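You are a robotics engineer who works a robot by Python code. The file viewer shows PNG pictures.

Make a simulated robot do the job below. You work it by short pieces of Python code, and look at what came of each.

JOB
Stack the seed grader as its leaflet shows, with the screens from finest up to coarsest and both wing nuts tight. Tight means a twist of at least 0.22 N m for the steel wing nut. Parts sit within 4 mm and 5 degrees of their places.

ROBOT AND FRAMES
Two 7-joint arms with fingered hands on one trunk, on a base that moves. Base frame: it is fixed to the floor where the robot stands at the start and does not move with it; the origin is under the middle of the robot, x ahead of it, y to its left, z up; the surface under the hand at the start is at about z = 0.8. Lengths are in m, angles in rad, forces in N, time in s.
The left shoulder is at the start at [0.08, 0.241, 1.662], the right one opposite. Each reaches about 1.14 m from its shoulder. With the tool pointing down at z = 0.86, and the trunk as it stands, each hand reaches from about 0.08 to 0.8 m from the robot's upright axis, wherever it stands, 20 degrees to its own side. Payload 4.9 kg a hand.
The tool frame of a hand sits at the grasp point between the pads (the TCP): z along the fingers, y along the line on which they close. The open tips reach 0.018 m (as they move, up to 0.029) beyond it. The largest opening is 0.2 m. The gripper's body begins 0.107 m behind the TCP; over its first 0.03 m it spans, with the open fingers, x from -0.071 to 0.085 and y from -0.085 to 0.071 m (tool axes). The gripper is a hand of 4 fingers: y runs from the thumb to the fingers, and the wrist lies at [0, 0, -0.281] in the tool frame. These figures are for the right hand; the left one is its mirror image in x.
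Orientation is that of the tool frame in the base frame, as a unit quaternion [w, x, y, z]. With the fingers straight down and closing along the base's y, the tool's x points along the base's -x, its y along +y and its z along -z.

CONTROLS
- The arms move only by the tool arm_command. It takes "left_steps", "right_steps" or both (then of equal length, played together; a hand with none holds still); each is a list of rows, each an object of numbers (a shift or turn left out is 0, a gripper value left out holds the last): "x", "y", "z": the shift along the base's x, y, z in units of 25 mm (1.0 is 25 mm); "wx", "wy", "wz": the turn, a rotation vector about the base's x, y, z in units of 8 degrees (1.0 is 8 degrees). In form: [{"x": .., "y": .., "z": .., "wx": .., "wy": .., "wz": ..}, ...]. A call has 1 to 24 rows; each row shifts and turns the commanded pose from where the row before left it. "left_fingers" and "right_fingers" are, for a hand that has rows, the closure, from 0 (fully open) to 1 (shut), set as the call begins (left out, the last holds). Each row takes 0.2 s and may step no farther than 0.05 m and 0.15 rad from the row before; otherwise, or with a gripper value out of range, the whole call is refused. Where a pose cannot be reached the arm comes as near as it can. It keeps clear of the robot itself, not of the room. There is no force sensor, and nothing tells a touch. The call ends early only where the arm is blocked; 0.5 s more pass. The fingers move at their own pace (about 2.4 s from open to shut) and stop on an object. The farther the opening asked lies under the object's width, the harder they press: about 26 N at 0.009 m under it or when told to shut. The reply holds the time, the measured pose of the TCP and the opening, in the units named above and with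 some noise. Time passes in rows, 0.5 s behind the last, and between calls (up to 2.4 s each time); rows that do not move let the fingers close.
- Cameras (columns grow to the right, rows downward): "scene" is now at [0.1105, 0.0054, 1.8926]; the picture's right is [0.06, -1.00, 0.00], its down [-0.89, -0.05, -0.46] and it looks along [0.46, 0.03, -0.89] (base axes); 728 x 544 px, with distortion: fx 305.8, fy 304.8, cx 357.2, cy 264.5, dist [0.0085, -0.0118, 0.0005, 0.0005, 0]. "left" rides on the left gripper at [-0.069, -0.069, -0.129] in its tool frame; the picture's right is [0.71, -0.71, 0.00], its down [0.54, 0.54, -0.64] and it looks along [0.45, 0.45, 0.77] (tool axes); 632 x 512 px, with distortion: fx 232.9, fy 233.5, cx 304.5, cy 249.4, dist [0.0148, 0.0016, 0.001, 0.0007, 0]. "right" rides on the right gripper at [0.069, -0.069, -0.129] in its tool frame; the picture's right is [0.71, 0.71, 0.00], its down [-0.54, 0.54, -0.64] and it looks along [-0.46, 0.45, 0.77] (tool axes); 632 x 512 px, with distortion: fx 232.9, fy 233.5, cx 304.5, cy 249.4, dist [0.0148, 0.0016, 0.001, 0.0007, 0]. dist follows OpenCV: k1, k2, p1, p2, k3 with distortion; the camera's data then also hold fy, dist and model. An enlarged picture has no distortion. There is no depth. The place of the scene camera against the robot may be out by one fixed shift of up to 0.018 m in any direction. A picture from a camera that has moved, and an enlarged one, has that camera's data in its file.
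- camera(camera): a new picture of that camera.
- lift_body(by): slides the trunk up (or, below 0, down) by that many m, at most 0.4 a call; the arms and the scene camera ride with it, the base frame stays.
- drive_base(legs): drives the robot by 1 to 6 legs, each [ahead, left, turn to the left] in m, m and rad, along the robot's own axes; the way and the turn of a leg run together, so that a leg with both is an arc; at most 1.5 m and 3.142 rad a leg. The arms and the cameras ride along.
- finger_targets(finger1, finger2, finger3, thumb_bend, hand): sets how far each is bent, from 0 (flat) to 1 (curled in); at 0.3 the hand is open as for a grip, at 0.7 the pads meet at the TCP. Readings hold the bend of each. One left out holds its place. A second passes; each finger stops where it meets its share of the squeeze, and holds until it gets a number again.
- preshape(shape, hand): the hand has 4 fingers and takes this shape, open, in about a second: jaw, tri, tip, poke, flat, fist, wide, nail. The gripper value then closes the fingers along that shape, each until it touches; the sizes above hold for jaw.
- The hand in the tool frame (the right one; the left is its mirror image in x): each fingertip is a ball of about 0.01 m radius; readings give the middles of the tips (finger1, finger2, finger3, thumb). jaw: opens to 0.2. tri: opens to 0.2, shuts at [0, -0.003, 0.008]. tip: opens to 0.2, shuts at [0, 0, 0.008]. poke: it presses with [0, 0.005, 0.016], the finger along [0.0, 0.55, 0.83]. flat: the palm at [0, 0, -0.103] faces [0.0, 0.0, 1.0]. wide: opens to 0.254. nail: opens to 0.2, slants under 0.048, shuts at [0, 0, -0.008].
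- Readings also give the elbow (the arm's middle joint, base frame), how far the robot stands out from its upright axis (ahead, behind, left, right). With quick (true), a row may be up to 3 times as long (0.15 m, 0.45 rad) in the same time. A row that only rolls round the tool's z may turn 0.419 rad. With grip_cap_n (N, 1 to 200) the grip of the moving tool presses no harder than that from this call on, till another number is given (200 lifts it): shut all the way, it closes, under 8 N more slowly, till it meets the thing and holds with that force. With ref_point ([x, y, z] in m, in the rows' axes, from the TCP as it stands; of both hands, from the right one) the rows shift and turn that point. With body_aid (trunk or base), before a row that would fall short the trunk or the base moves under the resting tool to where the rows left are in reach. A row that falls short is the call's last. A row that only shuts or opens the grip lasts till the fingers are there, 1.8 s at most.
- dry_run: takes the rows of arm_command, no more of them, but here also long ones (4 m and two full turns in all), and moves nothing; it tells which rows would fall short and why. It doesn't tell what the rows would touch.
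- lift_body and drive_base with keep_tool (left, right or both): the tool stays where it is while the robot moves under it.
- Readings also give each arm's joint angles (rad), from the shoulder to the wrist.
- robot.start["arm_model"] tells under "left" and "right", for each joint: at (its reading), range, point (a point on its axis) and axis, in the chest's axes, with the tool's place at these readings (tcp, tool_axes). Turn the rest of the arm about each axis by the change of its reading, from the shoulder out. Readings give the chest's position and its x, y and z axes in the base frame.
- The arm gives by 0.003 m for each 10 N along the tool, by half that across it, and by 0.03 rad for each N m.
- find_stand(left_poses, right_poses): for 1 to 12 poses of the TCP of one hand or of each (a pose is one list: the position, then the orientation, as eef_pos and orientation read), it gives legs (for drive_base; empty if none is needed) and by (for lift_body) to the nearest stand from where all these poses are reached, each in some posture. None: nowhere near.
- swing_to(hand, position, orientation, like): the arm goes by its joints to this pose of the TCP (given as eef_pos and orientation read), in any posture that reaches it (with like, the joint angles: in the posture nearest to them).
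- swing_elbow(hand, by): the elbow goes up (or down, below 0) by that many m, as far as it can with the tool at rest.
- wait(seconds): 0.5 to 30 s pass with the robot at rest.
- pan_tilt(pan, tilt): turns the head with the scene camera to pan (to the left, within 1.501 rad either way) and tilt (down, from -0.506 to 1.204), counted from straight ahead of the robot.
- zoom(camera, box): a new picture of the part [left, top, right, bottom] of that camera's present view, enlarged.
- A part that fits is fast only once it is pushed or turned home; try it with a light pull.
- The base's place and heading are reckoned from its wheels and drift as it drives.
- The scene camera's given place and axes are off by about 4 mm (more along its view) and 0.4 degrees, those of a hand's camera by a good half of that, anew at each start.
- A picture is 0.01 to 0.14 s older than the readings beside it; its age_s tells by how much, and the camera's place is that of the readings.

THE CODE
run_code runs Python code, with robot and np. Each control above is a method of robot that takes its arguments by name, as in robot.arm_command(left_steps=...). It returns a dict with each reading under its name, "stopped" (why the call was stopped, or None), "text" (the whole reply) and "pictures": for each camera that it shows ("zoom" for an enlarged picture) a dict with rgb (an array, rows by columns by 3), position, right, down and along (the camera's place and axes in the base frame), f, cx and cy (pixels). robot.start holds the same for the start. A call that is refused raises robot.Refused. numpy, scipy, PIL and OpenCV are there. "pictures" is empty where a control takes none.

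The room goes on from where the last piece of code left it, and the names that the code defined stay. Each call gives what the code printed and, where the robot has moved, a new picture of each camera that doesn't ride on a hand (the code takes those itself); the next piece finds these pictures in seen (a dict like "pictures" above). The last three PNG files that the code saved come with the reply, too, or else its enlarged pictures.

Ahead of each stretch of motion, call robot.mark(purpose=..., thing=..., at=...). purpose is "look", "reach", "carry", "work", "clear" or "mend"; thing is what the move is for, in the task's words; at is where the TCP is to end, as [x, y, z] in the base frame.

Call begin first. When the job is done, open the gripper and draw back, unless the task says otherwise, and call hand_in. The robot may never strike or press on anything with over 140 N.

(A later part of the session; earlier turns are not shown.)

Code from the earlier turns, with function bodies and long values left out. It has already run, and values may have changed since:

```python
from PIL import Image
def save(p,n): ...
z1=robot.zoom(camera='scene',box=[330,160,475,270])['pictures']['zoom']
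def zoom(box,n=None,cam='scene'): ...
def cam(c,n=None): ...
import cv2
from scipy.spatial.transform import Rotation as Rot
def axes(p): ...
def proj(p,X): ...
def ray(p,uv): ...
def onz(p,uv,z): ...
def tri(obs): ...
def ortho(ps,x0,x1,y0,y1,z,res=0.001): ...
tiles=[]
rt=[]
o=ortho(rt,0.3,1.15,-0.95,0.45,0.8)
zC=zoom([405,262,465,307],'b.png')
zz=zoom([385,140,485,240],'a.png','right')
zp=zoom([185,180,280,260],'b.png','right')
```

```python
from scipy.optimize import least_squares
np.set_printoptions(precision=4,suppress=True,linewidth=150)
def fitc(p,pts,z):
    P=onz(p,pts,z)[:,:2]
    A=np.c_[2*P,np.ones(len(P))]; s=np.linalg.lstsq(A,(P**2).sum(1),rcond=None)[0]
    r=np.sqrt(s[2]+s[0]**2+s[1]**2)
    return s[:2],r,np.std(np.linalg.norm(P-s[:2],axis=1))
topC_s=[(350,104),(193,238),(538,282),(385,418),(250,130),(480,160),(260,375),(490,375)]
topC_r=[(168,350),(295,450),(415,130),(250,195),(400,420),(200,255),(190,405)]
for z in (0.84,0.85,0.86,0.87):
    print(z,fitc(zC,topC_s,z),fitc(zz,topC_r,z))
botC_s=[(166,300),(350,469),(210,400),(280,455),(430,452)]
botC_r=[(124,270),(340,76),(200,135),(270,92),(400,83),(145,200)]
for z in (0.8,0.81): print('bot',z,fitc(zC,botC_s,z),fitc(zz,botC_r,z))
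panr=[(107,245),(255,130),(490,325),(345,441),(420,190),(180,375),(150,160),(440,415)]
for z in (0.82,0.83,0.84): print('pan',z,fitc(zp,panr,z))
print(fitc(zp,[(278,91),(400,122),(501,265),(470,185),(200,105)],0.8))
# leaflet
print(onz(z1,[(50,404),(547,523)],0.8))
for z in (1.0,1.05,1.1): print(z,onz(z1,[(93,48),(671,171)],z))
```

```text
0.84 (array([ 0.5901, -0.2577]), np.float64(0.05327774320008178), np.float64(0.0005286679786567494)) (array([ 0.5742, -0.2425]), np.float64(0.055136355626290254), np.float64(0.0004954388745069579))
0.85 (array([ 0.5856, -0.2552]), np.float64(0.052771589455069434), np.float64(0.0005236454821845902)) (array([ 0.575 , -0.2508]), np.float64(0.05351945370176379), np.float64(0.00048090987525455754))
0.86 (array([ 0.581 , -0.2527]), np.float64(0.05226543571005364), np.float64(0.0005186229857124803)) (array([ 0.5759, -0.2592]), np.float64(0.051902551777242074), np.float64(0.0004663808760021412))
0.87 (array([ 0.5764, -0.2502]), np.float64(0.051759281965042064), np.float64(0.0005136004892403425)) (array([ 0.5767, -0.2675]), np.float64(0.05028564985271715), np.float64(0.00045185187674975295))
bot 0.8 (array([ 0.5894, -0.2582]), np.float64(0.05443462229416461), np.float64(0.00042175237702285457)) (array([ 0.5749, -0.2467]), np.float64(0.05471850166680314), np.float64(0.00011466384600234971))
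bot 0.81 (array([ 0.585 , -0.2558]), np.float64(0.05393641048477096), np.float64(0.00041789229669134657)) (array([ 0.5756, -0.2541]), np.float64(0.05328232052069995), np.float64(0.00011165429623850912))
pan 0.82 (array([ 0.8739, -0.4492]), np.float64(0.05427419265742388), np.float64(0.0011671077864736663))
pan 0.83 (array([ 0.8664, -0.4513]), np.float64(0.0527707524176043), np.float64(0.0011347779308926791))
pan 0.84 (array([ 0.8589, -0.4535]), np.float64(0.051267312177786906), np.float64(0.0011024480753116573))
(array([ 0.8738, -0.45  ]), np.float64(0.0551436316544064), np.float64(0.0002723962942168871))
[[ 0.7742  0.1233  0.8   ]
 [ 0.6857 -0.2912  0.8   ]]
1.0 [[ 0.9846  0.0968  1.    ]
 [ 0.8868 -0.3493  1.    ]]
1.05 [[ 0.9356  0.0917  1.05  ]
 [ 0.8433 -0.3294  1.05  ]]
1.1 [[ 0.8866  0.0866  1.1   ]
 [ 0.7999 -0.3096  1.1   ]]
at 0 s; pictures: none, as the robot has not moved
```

```python
Q0=Rot.from_quat([0,1,0,0])  # tool down, x=-X, y=+Y
def Rdown(yaw): return Rot.from_euler('z',yaw)*Q0
def wxyz(R): q=R.as_quat(); return [float(q[3]),float(q[0]),float(q[1]),float(q[2])]
def Rq(q): return Rot.from_quat([q[1],q[2],q[3],q[0]])
TH=-0.2007
YR=np.radians(-45)+TH; YL=np.radians(-135)+TH   # yaws with the hand camera toward the robot
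def pose(p,yaw): return [float(a) for a in p]+wxyz(Rdown(yaw))
Lp=[pose(p,YL) for p in [(1.036,0.35,0.83),(1.0,0.167,0.83),(0.97,0.03,0.82),(0.583,0.378,0.83),(0.6,0.005,0.85),(0.6,0.005,1.11),(1.0,0.167,1.0)]]
Rp=[pose(p,YR) for p in [(0.874,-0.449,0.83),(0.431,-0.39,0.83),(0.445,-0.205,0.81),(0.6,0.005,0.85),(0.6,0.005,1.11)]]
r=robot.find_stand(left_poses=Lp,right_poses=Rp); print(r['text'])
AM=robot.start['arm_model']
def fk(hand,q):
    m=AM[hand]; R=Rot.identity(); t=np.zeros(3); pts=[]
    for i in range(7):
        a=np.array(m['axis'][i]); a/=np.linalg.norm(a); p=np.array(m['point'][i])
        pts.append(R.apply(p)+t)
        Ri=Rot.from_rotvec(a*(q[i]-m['at'][i]))
        t=t+R.apply(p-Ri.apply(p)); R=R*Ri
    return R.apply(m['tcp'])+t, R*Rot.from_matrix(np.array(m['tool_axes']).T), np.array(pts)
def ik(hand,pos,R,chest,head,q0=None):
    m=AM[hand]; Rc=Rot.from_euler('z',head)
    pc=Rc.inv().apply(np.array(pos)-chest); Rt=Rc.inv()*R
    lo,hi=np.array(m['range']).T
    q0=np.array(m['at'] if q0 is None else q0)
    def f(q):
        p,Rr,_=fk(hand,q); return np.r_[(p-pc)*10,(Rr*Rt.inv()).as_rotvec()*2,0.01*(q-q0)*[1,1,2,1,1,1,0.1]]
    s=least_squares(f,np.clip(q0,lo+0.06,hi-0.06),bounds=(lo+0.05,hi-0.05))
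    p,Rr,pts=fk(hand,s.x)
    return s.x,np.linalg.norm(p-pc),(Rr*Rt.inv()).magnitude(),Rc.apply(pts[3])+chest
n_=np.array([np.cos(TH),np.sin(TH),0]); l_=np.array([-np.sin(TH),np.cos(TH),0])
for (u,v,h) in [(0.1,0.15,1.36),(0.12,0.15,1.42),(0.12,0.15,1.3)]:
    ch=u*n_+v*l_+[0,0,h]; print(u,v,h)
    for hand,PP in(('left',Lp),('right',Rp)):
        for P in PP:
            q,e,er,el=ik(hand,P[:3],Rq(P[3:]),ch,TH); print(hand,P[:3],np.round(q,2),round(e,4),round(er,3),np.round(el,2))
```

```text
legs: [[0.45, 0.075, 0.0], [0.0, 0.0, -0.524]]
by: 0.0
0.1 0.15 1.36
left [1.036, 0.35, 0.83] [ 0.21  0.89 -0.    0.78  0.   -1.67 -0.99] 0.0 0.0 [0.62 0.35 1.11]
left [1.0, 0.167, 0.83] [-0.02  0.83 -0.03  0.88  0.02 -1.72 -0.74] 0.0 0.0 [0.6  0.27 1.09]
left [0.97, 0.03, 0.82] [-0.2   0.89 -0.03  0.75  0.03 -1.64 -0.56] 0.0 0.0 [0.59 0.2  1.11]
left [0.583, 0.378, 0.83] [ 1.82 -0.62 -1.13  2.32 -0.61 -1.96 -1.81] 0.0 0.0 [0.3  0.1  0.99]
left [0.6, 0.005, 0.85] [ 0.51  0.64 -1.46  1.98  0.7  -1.96  0.44] 0.0 0.0 [0.52 0.39 1.  ]
left [0.6, 0.005, 1.11] [ 0.38  1.27 -1.29  2.12  1.45 -1.96  0.9 ] 0.0 0.0 [0.68 0.38 1.24]
left [1.0, 0.167, 1.0] [ 0.26  1.02 -0.62  1.09  0.57 -1.96 -0.45] 0.0 0.0 [0.65 0.35 1.16]
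right [0.874, -0.449, 0.83] [ 0.21  0.9   0.04  0.75 -0.03 -1.66 -1.02] 0.0 0.0 [ 0.5  -0.28  1.12]
right [0.431, -0.39, 0.83] [-1.13 -0.61  1.3   2.21  0.63 -1.96 -0.64] 0.0 0.0 [ 0.04 -0.35  0.99]
right [0.445, -0.205, 0.81] [-1.22 -0.56  0.94  2.36  0.48 -1.96 -0.22] 0.0 0.0 [ 0.07 -0.33  0.97]
right [0.6, 0.005, 0.85] [-0.29  0.01 -0.2   2.14  0.   -1.96 -0.3 ] 0.0191 0.197 [ 0.2  -0.11  0.91]
right [0.6, 0.005, 1.11] [ 0.5   1.27 -1.31  2.19  1.47 -1.96  0.85] 0.0 0.0 [ 0.51 -0.37  1.24]
0.12 0.15 1.42
left [1.036, 0.35, 0.83] [ 0.21  0.82 -0.    0.76  0.   -1.58 -0.99] 0.0 0.0 [0.62 0.35 1.15]
left [1.0, 0.167, 0.83] [-0.02  0.76 -0.03  0.87  0.02 -1.63 -0.74] 0.0 0.0 [0.6  0.27 1.13]
left [0.97, 0.03, 0.82] [-0.21  0.83 -0.03  0.72  0.03 -1.55 -0.56] 0.0 0.0 [0.6  0.2  1.15]
left [0.583, 0.378, 0.83] [ 1.19 -0.37 -0.69  2.26 -0.25 -1.96 -1.42] 0.0001 0.001 [0.22 0.22 0.99]
left [0.6, 0.005, 0.85] [ 0.58  0.39 -1.44  1.94  0.43 -1.96  0.23] 0.0 0.0 [0.45 0.37 1.01]
left [0.6, 0.005, 1.11] [ 0.4   1.15 -1.38  2.17  1.31 -1.96  0.89] 0.0 0.0 [0.68 0.39 1.24]
left [1.0, 0.167, 1.0] [ 0.18  0.87 -0.41  1.15  0.33 -1.96 -0.56] 0.0 0.0 [0.63 0.32 1.16]
right [0.874, -0.449, 0.83] [ 0.21  0.83  0.04  0.73 -0.03 -1.57 -1.02] 0.0 0.0 [ 0.5  -0.27  1.15]
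right [0.431, -0.39, 0.83] [-0.66 -0.34  1.03  2.15  0.31 -1.96 -1.  ] 0.0001 0.001 [ 0.07 -0.22  0.99]
right [0.445, -0.205, 0.81] [ 0.1  -0.36 -0.02  2.28 -0.01 -1.92 -0.87] 0.0 0.0 [ 0.06 -0.09  0.99]
right [0.6, 0.005, 0.85] [-0.37 -0.01 -0.13  2.04  0.   -1.96 -0.28] 0.0081 0.08 [ 0.21 -0.12  0.97]
right [0.6, 0.005, 1.11] [-0.11  0.   -0.39  2.52  0.   -1.96 -0.28] 0.065 0.563 [ 0.21 -0.12  0.97]
0.12 0.15 1.3
left [1.036, 0.35, 0.83] [ 0.21  0.84 -0.01  1.01  0.01 -1.86 -0.99] 0.0 0.0 [0.63 0.35 1.03]
left [1.0, 0.167, 0.83] [-0.02  0.8  -0.04  1.09  0.03 -1.89 -0.73] 0.0 0.0 [0.61 0.27 1.02]
left [0.97, 0.03, 0.82] [-0.2   0.84 -0.05  0.99  0.04 -1.83 -0.55] 0.0 0.0 [0.6  0.2  1.03]
left [0.583, 0.378, 0.83] [ 1.82 -0.72 -1.16  2.48 -0.74 -1.96 -1.93] 0.0071 0.066 [0.32 0.06 0.95]
left [0.6, 0.005, 0.85] [ 0.49  0.82 -1.51  2.09  0.91 -1.96  0.66] 0.0 0.0 [0.59 0.4  1.  ]
left [0.6, 0.005, 1.11] [ 0.35  1.39 -1.23  2.15  1.6  -1.96  0.98] 0.0 0.0 [0.71 0.37 1.23]
left [1.0, 0.167, 1.0] [ 0.42  1.16 -0.93  1.21  0.92 -1.96 -0.26] 0.0 0.0 [0.69 0.4  1.15]
right [0.874, -0.449, 0.83] [ 0.21  0.85  0.03  0.99 -0.03 -1.85 -1.03] 0.0 0.0 [ 0.5  -0.28  1.04]
right [0.431, -0.39, 0.83] [-1.2  -0.8   1.35  2.34  0.85 -1.96 -0.44] 0.0 0.0 [ 0.04 -0.41  0.98]
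right [0.445, -0.205, 0.81] [-1.45 -0.77  1.07  2.49  0.72 -1.96  0.06] 0.0 0.0 [ 0.11 -0.42  0.96]
right [0.6, 0.005, 0.85] [ 1.52 -1.1  -1.41  2.16 -1.1  -1.71 -1.33] 0.0 0.0 [0.27 0.26 1.09]
right [0.6, 0.005, 1.11] [ 0.47  1.38 -1.23  2.22  1.63 -1.96  0.94] 0.0 0.0 [ 0.54 -0.37  1.23]
at 0 s; pictures: scene
```

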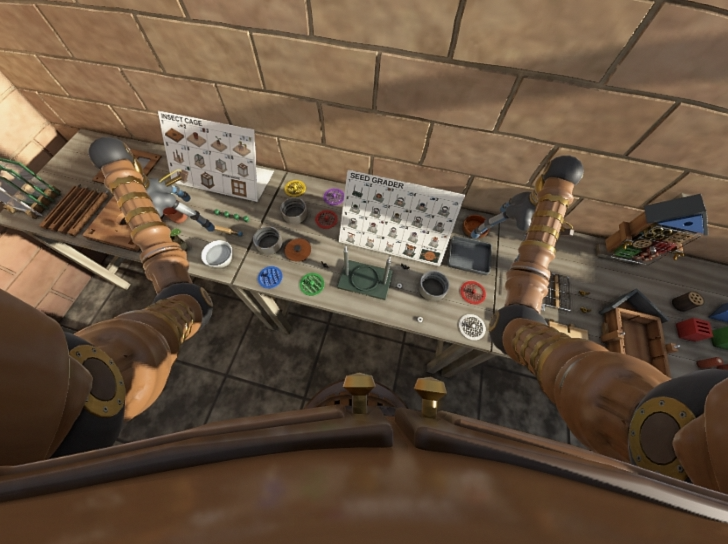

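```python
tiles0=tiles; rt0=rt
robot.mark(purpose='reach',thing='pan of the seed grader',at=[0.76,-0.48,1.05])
r=robot.drive_base(legs=[[0.183,0.122,TH]]); print(r['text'])
ps=cam('scene'); print(ps['position'])
pr=cam('right','a.png'); pl=cam('left','b.png')
```

```text
t: 2.5
left_eef_pos: [0.9278, 0.5816, 1.0863]
left_orientation: [-0.002, 0.101, 0.995, 0.0]
left_width: 0.1999
left_shape: jaw
left_bend: [0.3, 0.3, 0.3, 0.3]
left_fingertips: [[-0.1099, 0.0002, 0.0079], [0.0003, 0.1098, 0.0083], [0.1099, 0.0002, 0.0077], [-0.0001, -0.1093, 0.0081]]
left_joint angles: [0.585, 0.485, 0.031, 1.391, -0.014, -1.874, 0.955]
left_elbow: [0.5496, 0.419, 1.2861]
right_eef_pos: [0.7646, -0.476, 1.0516]
right_orientation: [-0.002, 0.1, 0.995, -0.001]
right_width: 0.1999
right_shape: jaw
right_bend: [0.3, 0.3, 0.3, 0.3]
right_fingertips: [[0.1096, 0.0001, 0.0078], [0.0001, 0.1093, 0.008], [-0.1092, 0.0004, 0.0084], [-0.0004, -0.1101, 0.0079]]
right_joint angles: [0.319, 0.408, 0.047, 1.421, -0.019, -1.827, -1.939]
right_elbow: [0.4135, -0.2565, 1.2699]
trunk travel left (down, up): [-0.68, 0.16]
robot x, y, heading: [0.1998, 0.1064, -0.198]
stands out: [0.793, 0.3, 0.733, 0.577]
chest position: [0.2041, 0.105, 1.6612]
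chest axes: [[0.98, -0.199, -0.0052], [0.199, 0.98, -0.001], [0.0053, -0.0001, 1.0]]
head pan, tilt: [0.061, 1.091]
[0.3076 0.0883 1.8925]
at 2 s; pictures: scene, a.png, b.png
```

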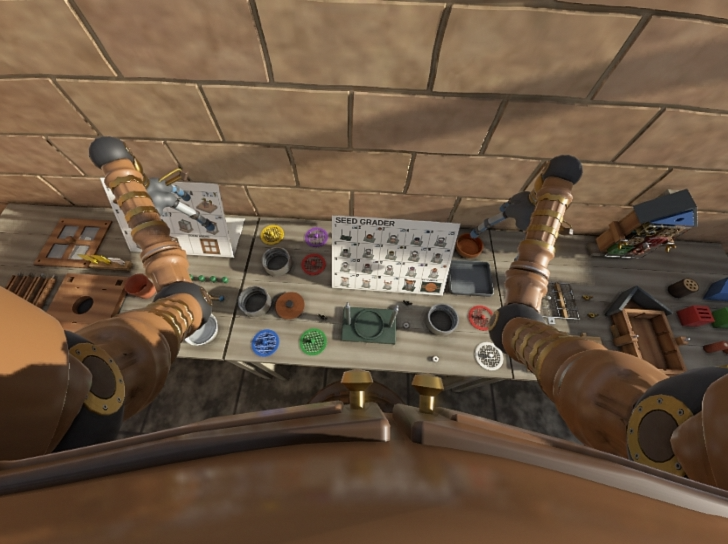

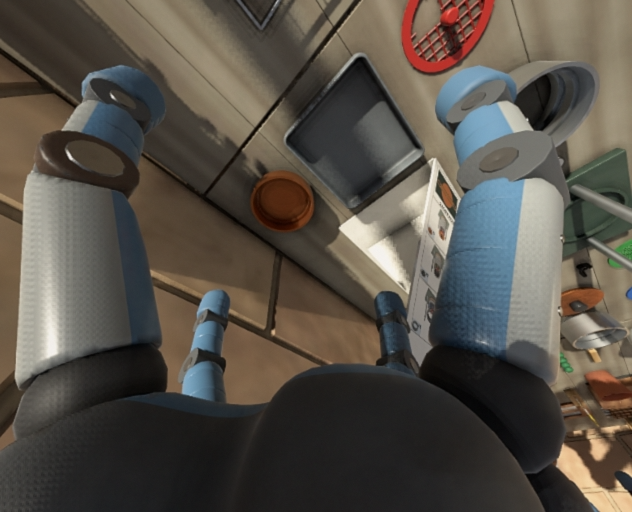

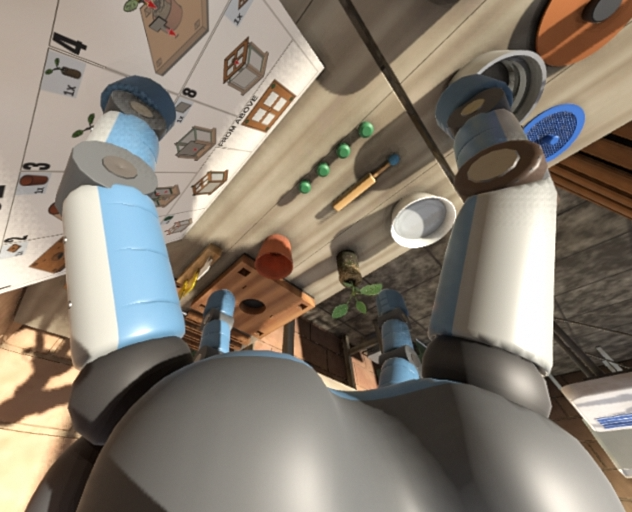

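```python
def grid(o,x1,y1,res=0.001,step=0.1):
    h,w=o.shape[:2]
    for x in np.arange(np.floor(x1/step)*step,x1-h*res,-step):
        r=int(round((x1-x)/res)); cv2.line(o,(0,r),(12,r),(255,255,0),1); cv2.putText(o,'%.2f'%x,(13,r+4),0,0.4,(255,255,0))
    for y in np.arange(np.floor(y1/step)*step,y1-w*res,-step):
        c=int(round((y1-y)/res)); cv2.line(o,(c,0),(c,12),(255,255,0),1); cv2.putText(o,'%.2f'%y,(c-14,24),0,0.4,(255,255,0))
    return o
tiles1=[zoom([u,v,u+121,v+91]) for u in (200,305,410) for v in (205,290)]
Image.fromarray(grid(ortho(tiles1,0.3,1.15,-0.65,0.65,0.8),1.15,0.65)).save('a.png')
rt1=[zoom([u,v,u+165,v+134],cam='right') for u in (160,310,460) for v in (0,120,240)]
Image.fromarray(grid(ortho(rt1,0.3,1.15,-0.65,0.65,0.8),1.15,0.65)).save('b.png')
lt1=[zoom([u,v,u+165,v+134],cam='left') for u in (160,310,460) for v in (0,120)]
Image.fromarray(grid(ortho(lt1,0.3,1.15,-0.25,1.05,0.8),1.15,1.05)).save('c.png')
```

```text
at 2 s; pictures: a.png, b.png, c.png
```

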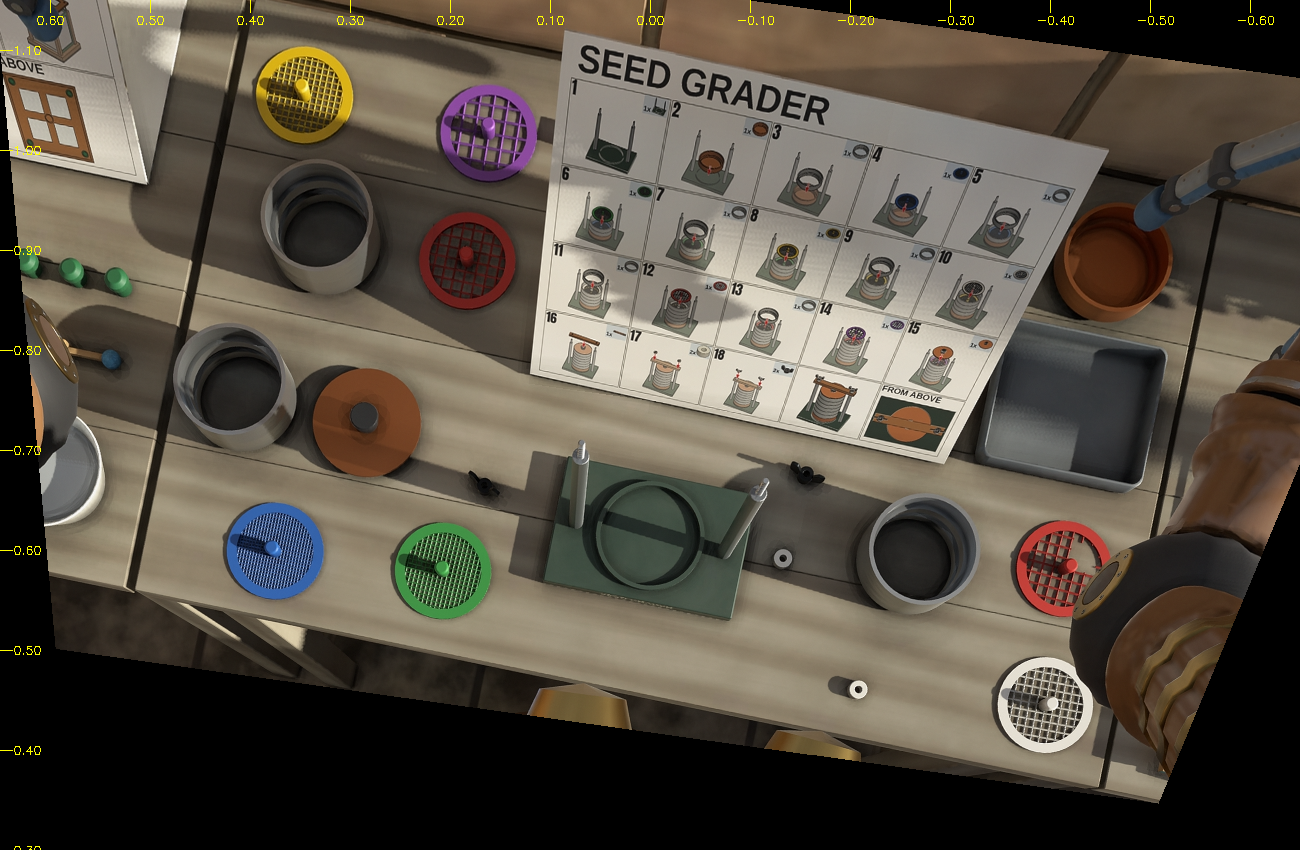

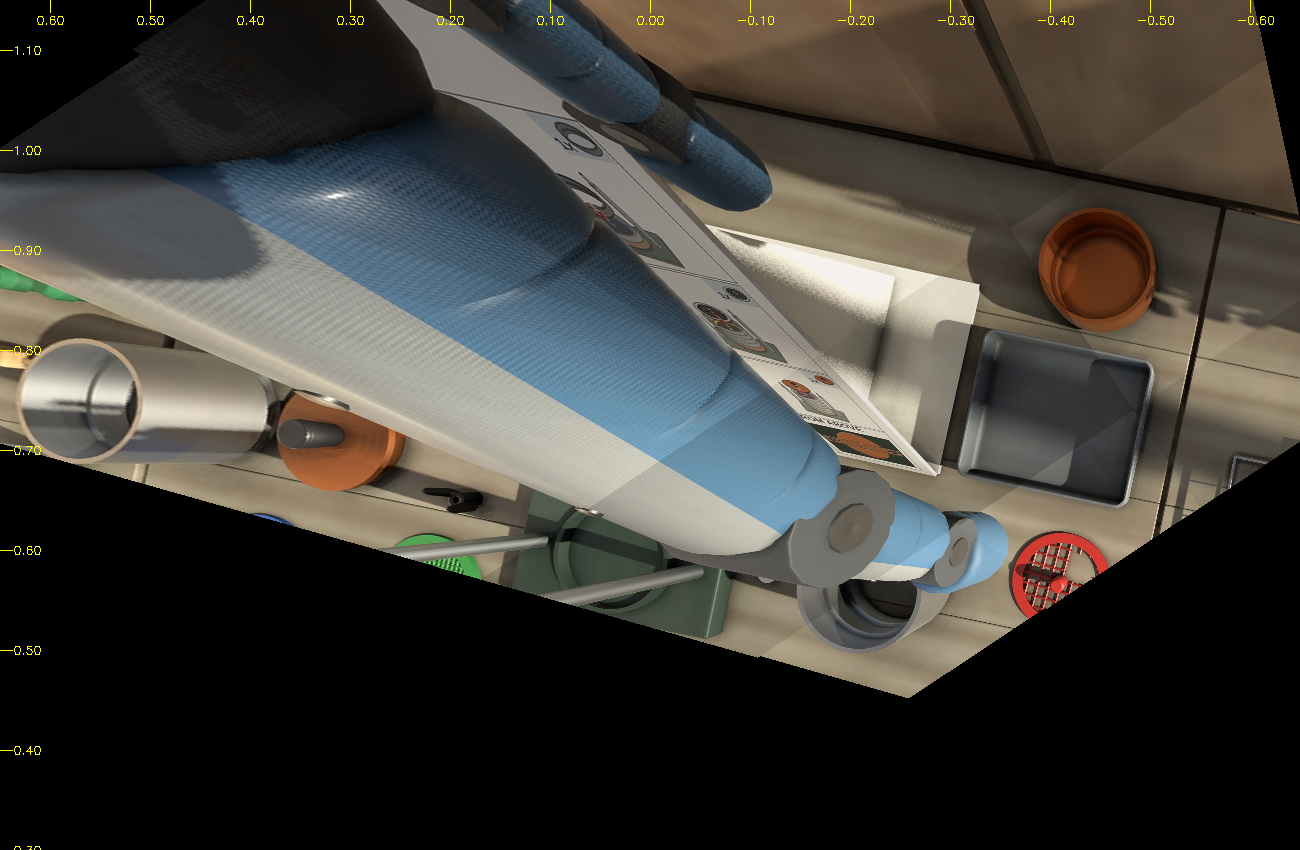

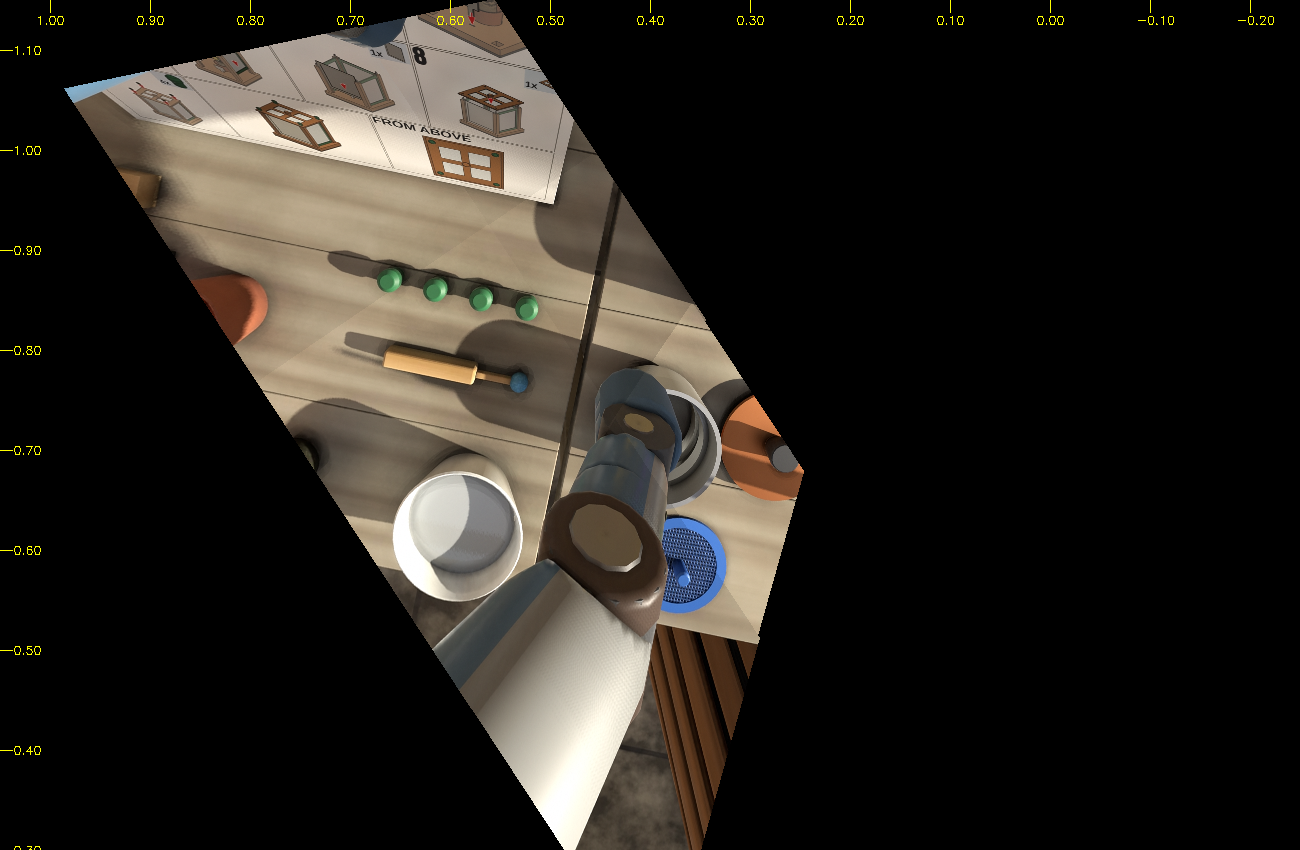

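```python
z=zoom([0,200,170,340],'a.png')
z=zoom([530,250,728,400],'b.png')
z=zoom([330,255,400,305],'c.png')
```

```text
at 2 s; pictures: a.png, b.png, c.png
```

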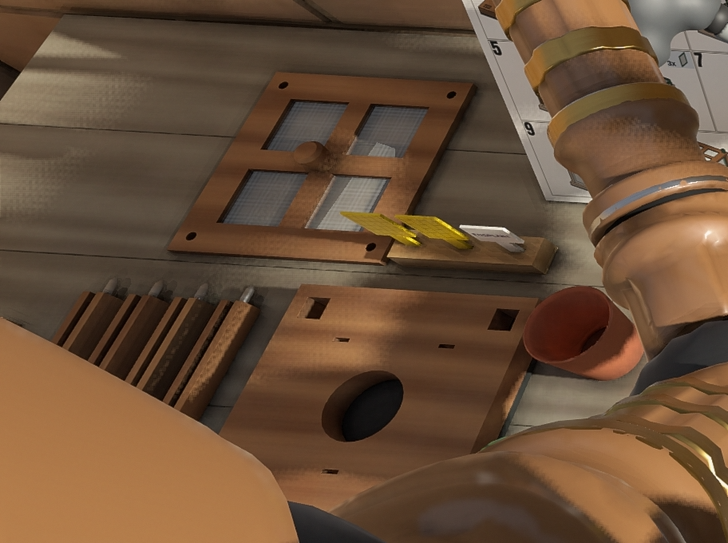

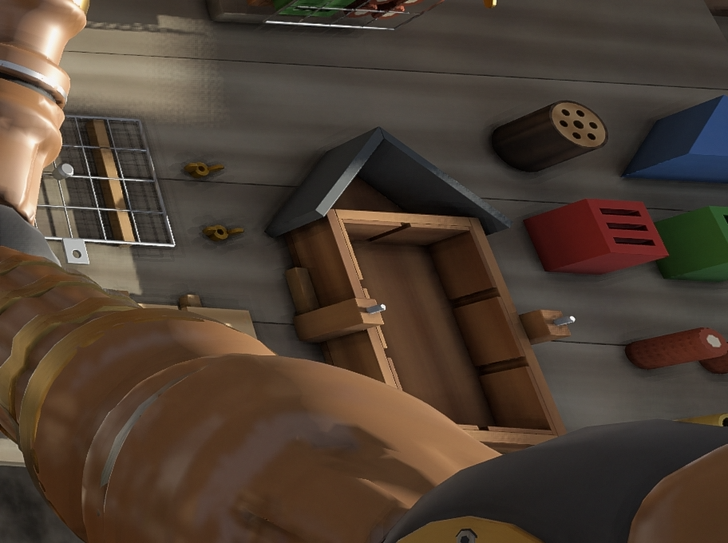

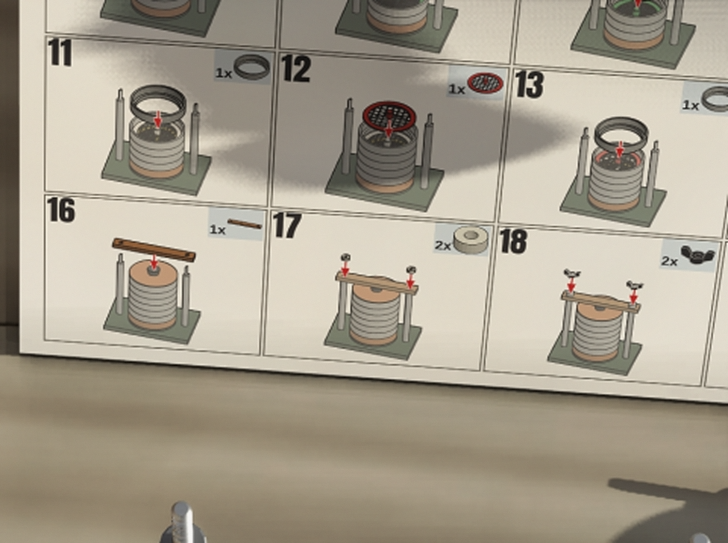

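```python
S={}
def upd(r):
    global last
    last=r
    for h in('left','right'):
        S[h]=dict(p=np.array(r[h+'_eef_pos']),R=Rq(r[h+'_orientation']),w=r[h+'_width'],q=r[h+'_joint angles'],tips=np.array(r[h+'_fingertips']),el=r[h+'_elbow'])
    return r
def yaw_of(R): 
    M=(R*Q0.inv()).as_matrix(); return np.arctan2(M[1,0],M[0,0])
CMD={}
def sync(h=None):
    for k in (('left','right') if h is None else (h,)): CMD[k]=[S[k]['p'].copy(),S[k]['R']]
def show(r=None):
    r=r or last
    print('t',r['t'],'stopped',r['stopped'],'chest',r['chest position'])
    for h in('left','right'):
        s=S[h]; tz=s['R'].apply([0,0,1])
        print(h,s['p'],'yaw %.1f'%np.degrees(yaw_of(s['R'])),'tilt',np.round(tz[:2],3),'w',s['w'],'err',np.round((s['p']-CMD[h][0])*1000,1),'q',s['q'],'el',s['el'])
def plan(h,wps,vmax=0.04,wmax=0.13,rad=0.04,n=None):
    """wps: list of (pos, R or yaw or None); corner-rounded path with eased ends -> list of poses"""
    P=[CMD[h][0]]; Rs=[CMD[h][1]]
    for p,R in wps:
        P.append(np.array(p,float)); Rs.append(Rs[-1] if R is None else (R if isinstance(R,Rot) else Rdown(R)))
    P=np.array(P); W=[np.zeros(3)]
    L=[max(np.linalg.norm(P[i+1]-P[i])/vmax,(Rs[i+1]*Rs[i].inv()).magnitude()/wmax,1e-6) for i in range(len(P)-1)]
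    T=np.r_[0,np.cumsum(L)]
    def at(t):
        i=min(np.searchsorted(T,t,'right')-1,len(L)-1); a=(t-T[i])/L[i]
        return P[i]+a*(P[i+1]-P[i]), Rot.from_rotvec(a*(Rs[i+1]*Rs[i].inv()).as_rotvec())*Rs[i]
    N=n or int(np.ceil(T[-1]+1.0))
    w=np.ones(N); 
    if N>2: w[0]=0.6; w[-1]=0.4
    ts=np.cumsum(w)/w.sum()*T[-1]
    return [at(min(t,T[-1])) for t in ts]
def rows(h,poses):
    p0,R0=CMD[h]; out=[]
    for p,R in poses:
        d=(p-p0)/0.025; w=(R*R0.inv()).as_rotvec()/np.radians(8)
        out.append(dict(x=float(d[0]),y=float(d[1]),z=float(d[2]),wx=float(w[0]),wy=float(w[1]),wz=float(w[2]))); p0,R0=p,R
    return out
def go(left=None,right=None,lf=None,rf=None,dry=False,quiet=False,**kw):
    """left/right: lists of poses"""
    PP={h:list(v) for h,v in(('left',left),('right',right)) if v}
    N=max(len(v) for v in PP.values())
    for h in PP: PP[h]+= [PP[h][-1]]*(N-len(PP[h]))
    if dry:
        assert N<=24,N
        r=robot.dry_run(**{h+'_steps':rows(h,v) for h,v in PP.items()}); print(N,r['text']); return r
    for i in range(0,N,24):
        a={h+'_steps':rows(h,v[i:i+24]) for h,v in PP.items()}
        if lf is not None and 'left' in PP: a['left_fingers']=float(lf)
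        if rf is not None and 'right' in PP: a['right_fingers']=float(rf)
        r=upd(robot.arm_command(**a,**kw))
        for h,v in PP.items(): CMD[h]=[v[i:i+24][-1][0].copy(),v[i:i+24][-1][1]]
        if r['stopped']: 
            print('STOPPED',r['text']); 
            for h in PP: sync(h)
            break
    if not quiet: show()
    return r
def hold(h,n): return [(CMD[h][0].copy(),CMD[h][1])]*n
def clo(w): return 1-w/0.2
upd(r); sync()
pL=plan('left',[((0.735,0.405,1.10),YL)])
pR=plan('right',[((0.872,-0.449,1.05),YR+np.pi/2)],n=10)
go(pL,pR,dry=True)
```

```text
20 every row is in reach
left fingertips at the last pose, as now bent (base frame): [[0.641, 0.343, 1.093], [0.794, 0.312, 1.093], [0.825, 0.465, 1.093], [0.672, 0.495, 1.093]]
right fingertips at the last pose, as now bent (base frame): [[0.779, -0.51, 1.041], [0.809, -0.359, 1.042], [0.96, -0.39, 1.042], [0.93, -0.542, 1.041]]
at 2 s; pictures: scene
```

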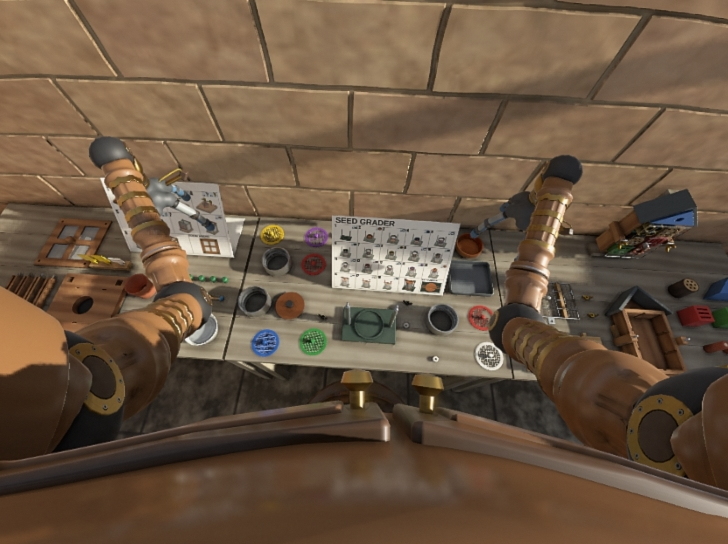

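```python
robot.mark(purpose='reach',thing='pan (right hand) and first ring (left hand)',at=[0.872,-0.449,1.05])
go(pL,pR,lf=clo(0.135),rf=clo(0.13))
print(S['right']['tips'],S['left']['tips'],last['right_bend'])
pr2=cam('right','a.png'); pl2=cam('left','b.png')
```

```text
t 8.0 stopped None chest [0.2019, 0.1037, 1.6619]
left [0.7327 0.4051 1.1012] yaw -146.2 tilt [-0.001 -0.002] w 0.1351 err [-2.3  0.1  1.2] q [1.82, 0.513, -1.77, 2.105, 0.543, -1.936, -0.586] el [0.3502, 0.5372, 1.2676]
right [ 0.8686 -0.4497  1.0497] yaw 33.5 tilt [0. 0.] w 0.1302 err [-3.4 -0.7 -0.3] q [0.312, 0.613, -0.129, 1.096, 0.075, -1.7, -2.552] el [0.4808, -0.2845, 1.3221]
[[ 0.0738  0.      0.0089]
 [ 0.0002  0.0743  0.0087]
 [-0.073  -0.0005  0.0075]
 [ 0.0001 -0.0749  0.0085]] [[-0.0771  0.0002  0.0085]
 [ 0.0001  0.0769  0.0072]
 [ 0.0772  0.0005  0.0081]
 [ 0.0009 -0.077   0.0092]] [0.44, 0.44, 0.44, 0.44]
at 8 s; pictures: scene, a.png, b.png
```

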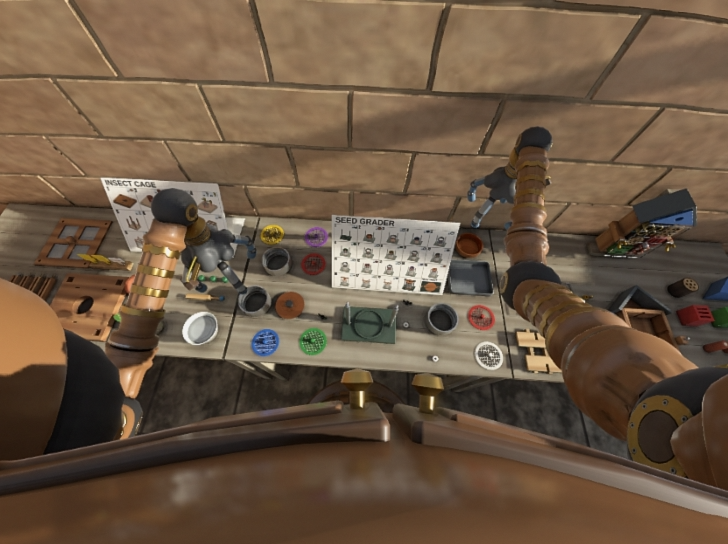

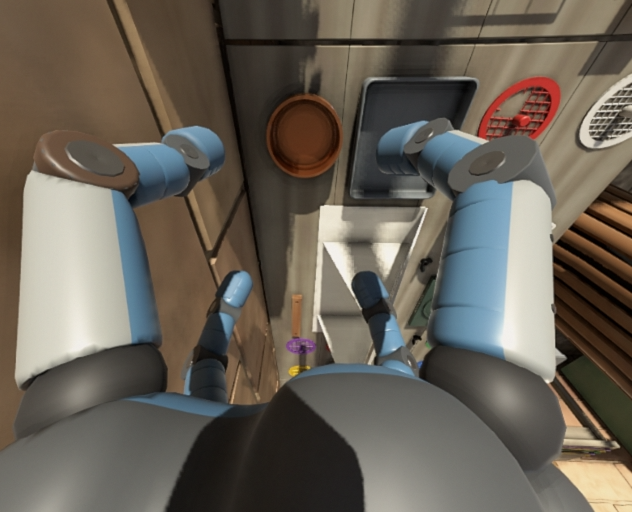

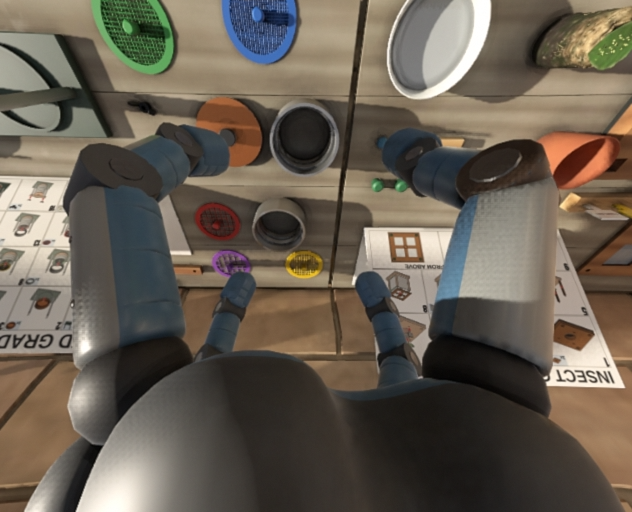

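```python
def snap(c,boxes): 
    out=[]
    for b in boxes:
        z=zoom(b,cam=c); z['cam']=c; out.append(z)
    return out
V={}
V['r2']=snap('right',[[250,85,365,185],[340,65,490,210],[460,55,632,165],[260,280,340,385]])
V['l2']=snap('left',[[255,90,355,180],[185,90,285,180],[180,190,335,290],[80,0,200,90],[205,0,315,80],[0,20,165,150],[160,235,240,300]])
V['s2']=snap('scene',[[u,v,u+121,v+91] for u in (220,315,410) for v in (205,290)])
save(V['r2'][3],'a.png'); save(V['l2'][6],'b.png')
robot.mark(purpose='reach',thing='pan',at=[0.872,-0.449,0.93])
r=upd(robot.lift_body(by=-0.12)); sync(); show()
pr3=cam('right','c.png'); pl3=cam('left')
```

```text
t 10.0 stopped None chest [0.2019, 0.1049, 1.5429]
left [0.7323 0.4043 0.9828] yaw -146.6 tilt [-0.003 -0.005] w 0.1351 err [0. 0. 0.] q [1.817, 0.517, -1.77, 2.103, 0.548, -1.934, -0.59] el [0.3527, 0.538, 1.1488]
right [ 0.8686 -0.4504  0.9307] yaw 33.5 tilt [0. 0.] w 0.1302 err [0. 0. 0.] q [0.307, 0.613, -0.12, 1.093, 0.072, -1.698, -2.555] el [0.4847, -0.2857, 1.1992]
at 10 s; pictures: scene, a.png, b.png, c.png
```

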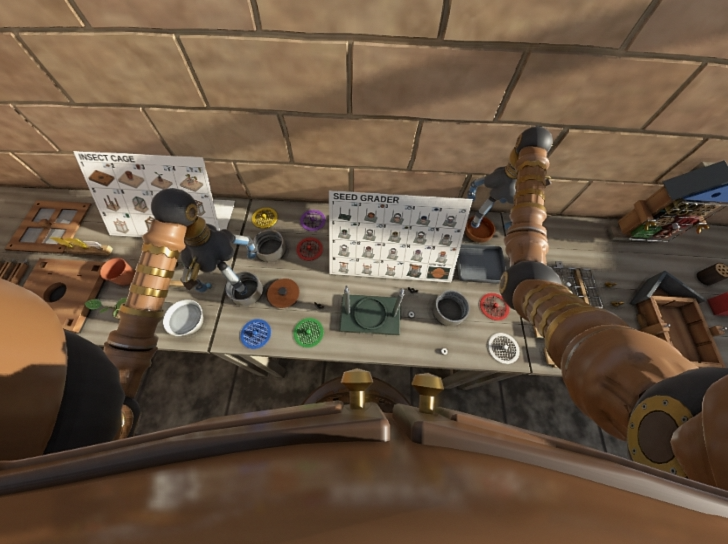

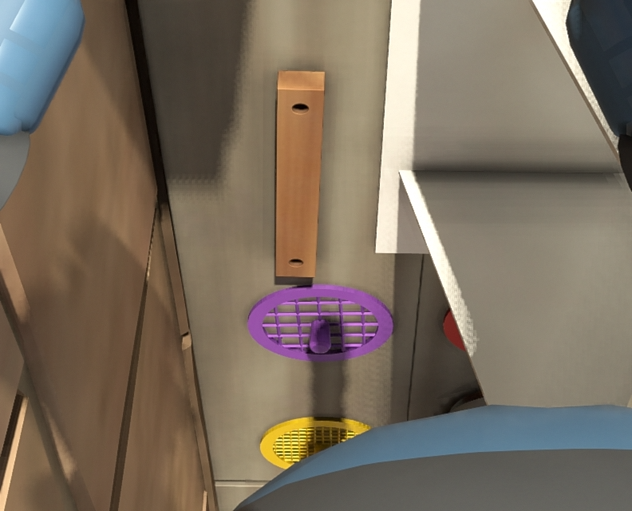

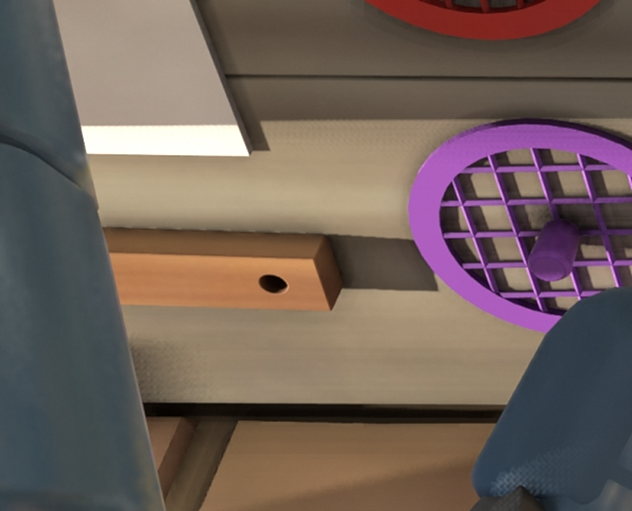

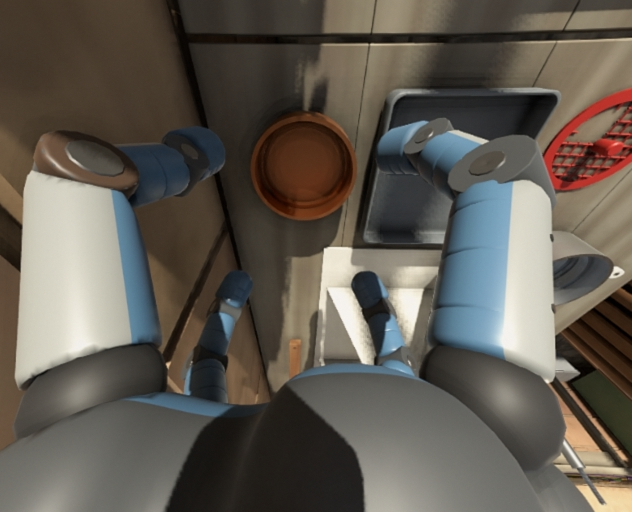

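```python
V['r3']=snap('right',[[230,100,380,235],[350,75,580,260],[510,70,632,210],[520,215,632,325]])
V['l3']=snap('left',[[235,95,375,210],[150,100,280,210],[160,200,345,330],[30,0,200,110],[190,0,320,90],[0,20,165,170]])
V['s3']=snap('scene',[[u,v,u+121,v+91] for u in (215,320,420) for v in (195,280)])
V['s1']=tiles1; V['r1']=rt1; V['l1']=lt1
for k in('s1','r1','l1'):
    for z in V[k]: z['cam']={'s':'scene','r':'right','l':'left'}[k[0]]
save(V['r3'][0],'a.png'); save(V['l3'][0],'b.png'); save(V['s3'][3],'c.png')
print(V['r3'][0]['position'],pr3['position'],S['right']['p']+S['right']['R'].apply([0.069,-0.069,-0.129]))
print([z['position'] for z in V['r3']])
```

```text
[ 0.8483 -0.5442  1.0606] [ 0.8483 -0.5442  1.0606] [ 0.8491 -0.546   1.0597]
[array([ 0.8483, -0.5442,  1.0606]), array([ 0.8483, -0.5442,  1.0606]), array([ 0.8483, -0.5442,  1.0606]), array([ 0.8483, -0.5442,  1.0606])]
at 10 s; pictures: a.png, b.png, c.png
```

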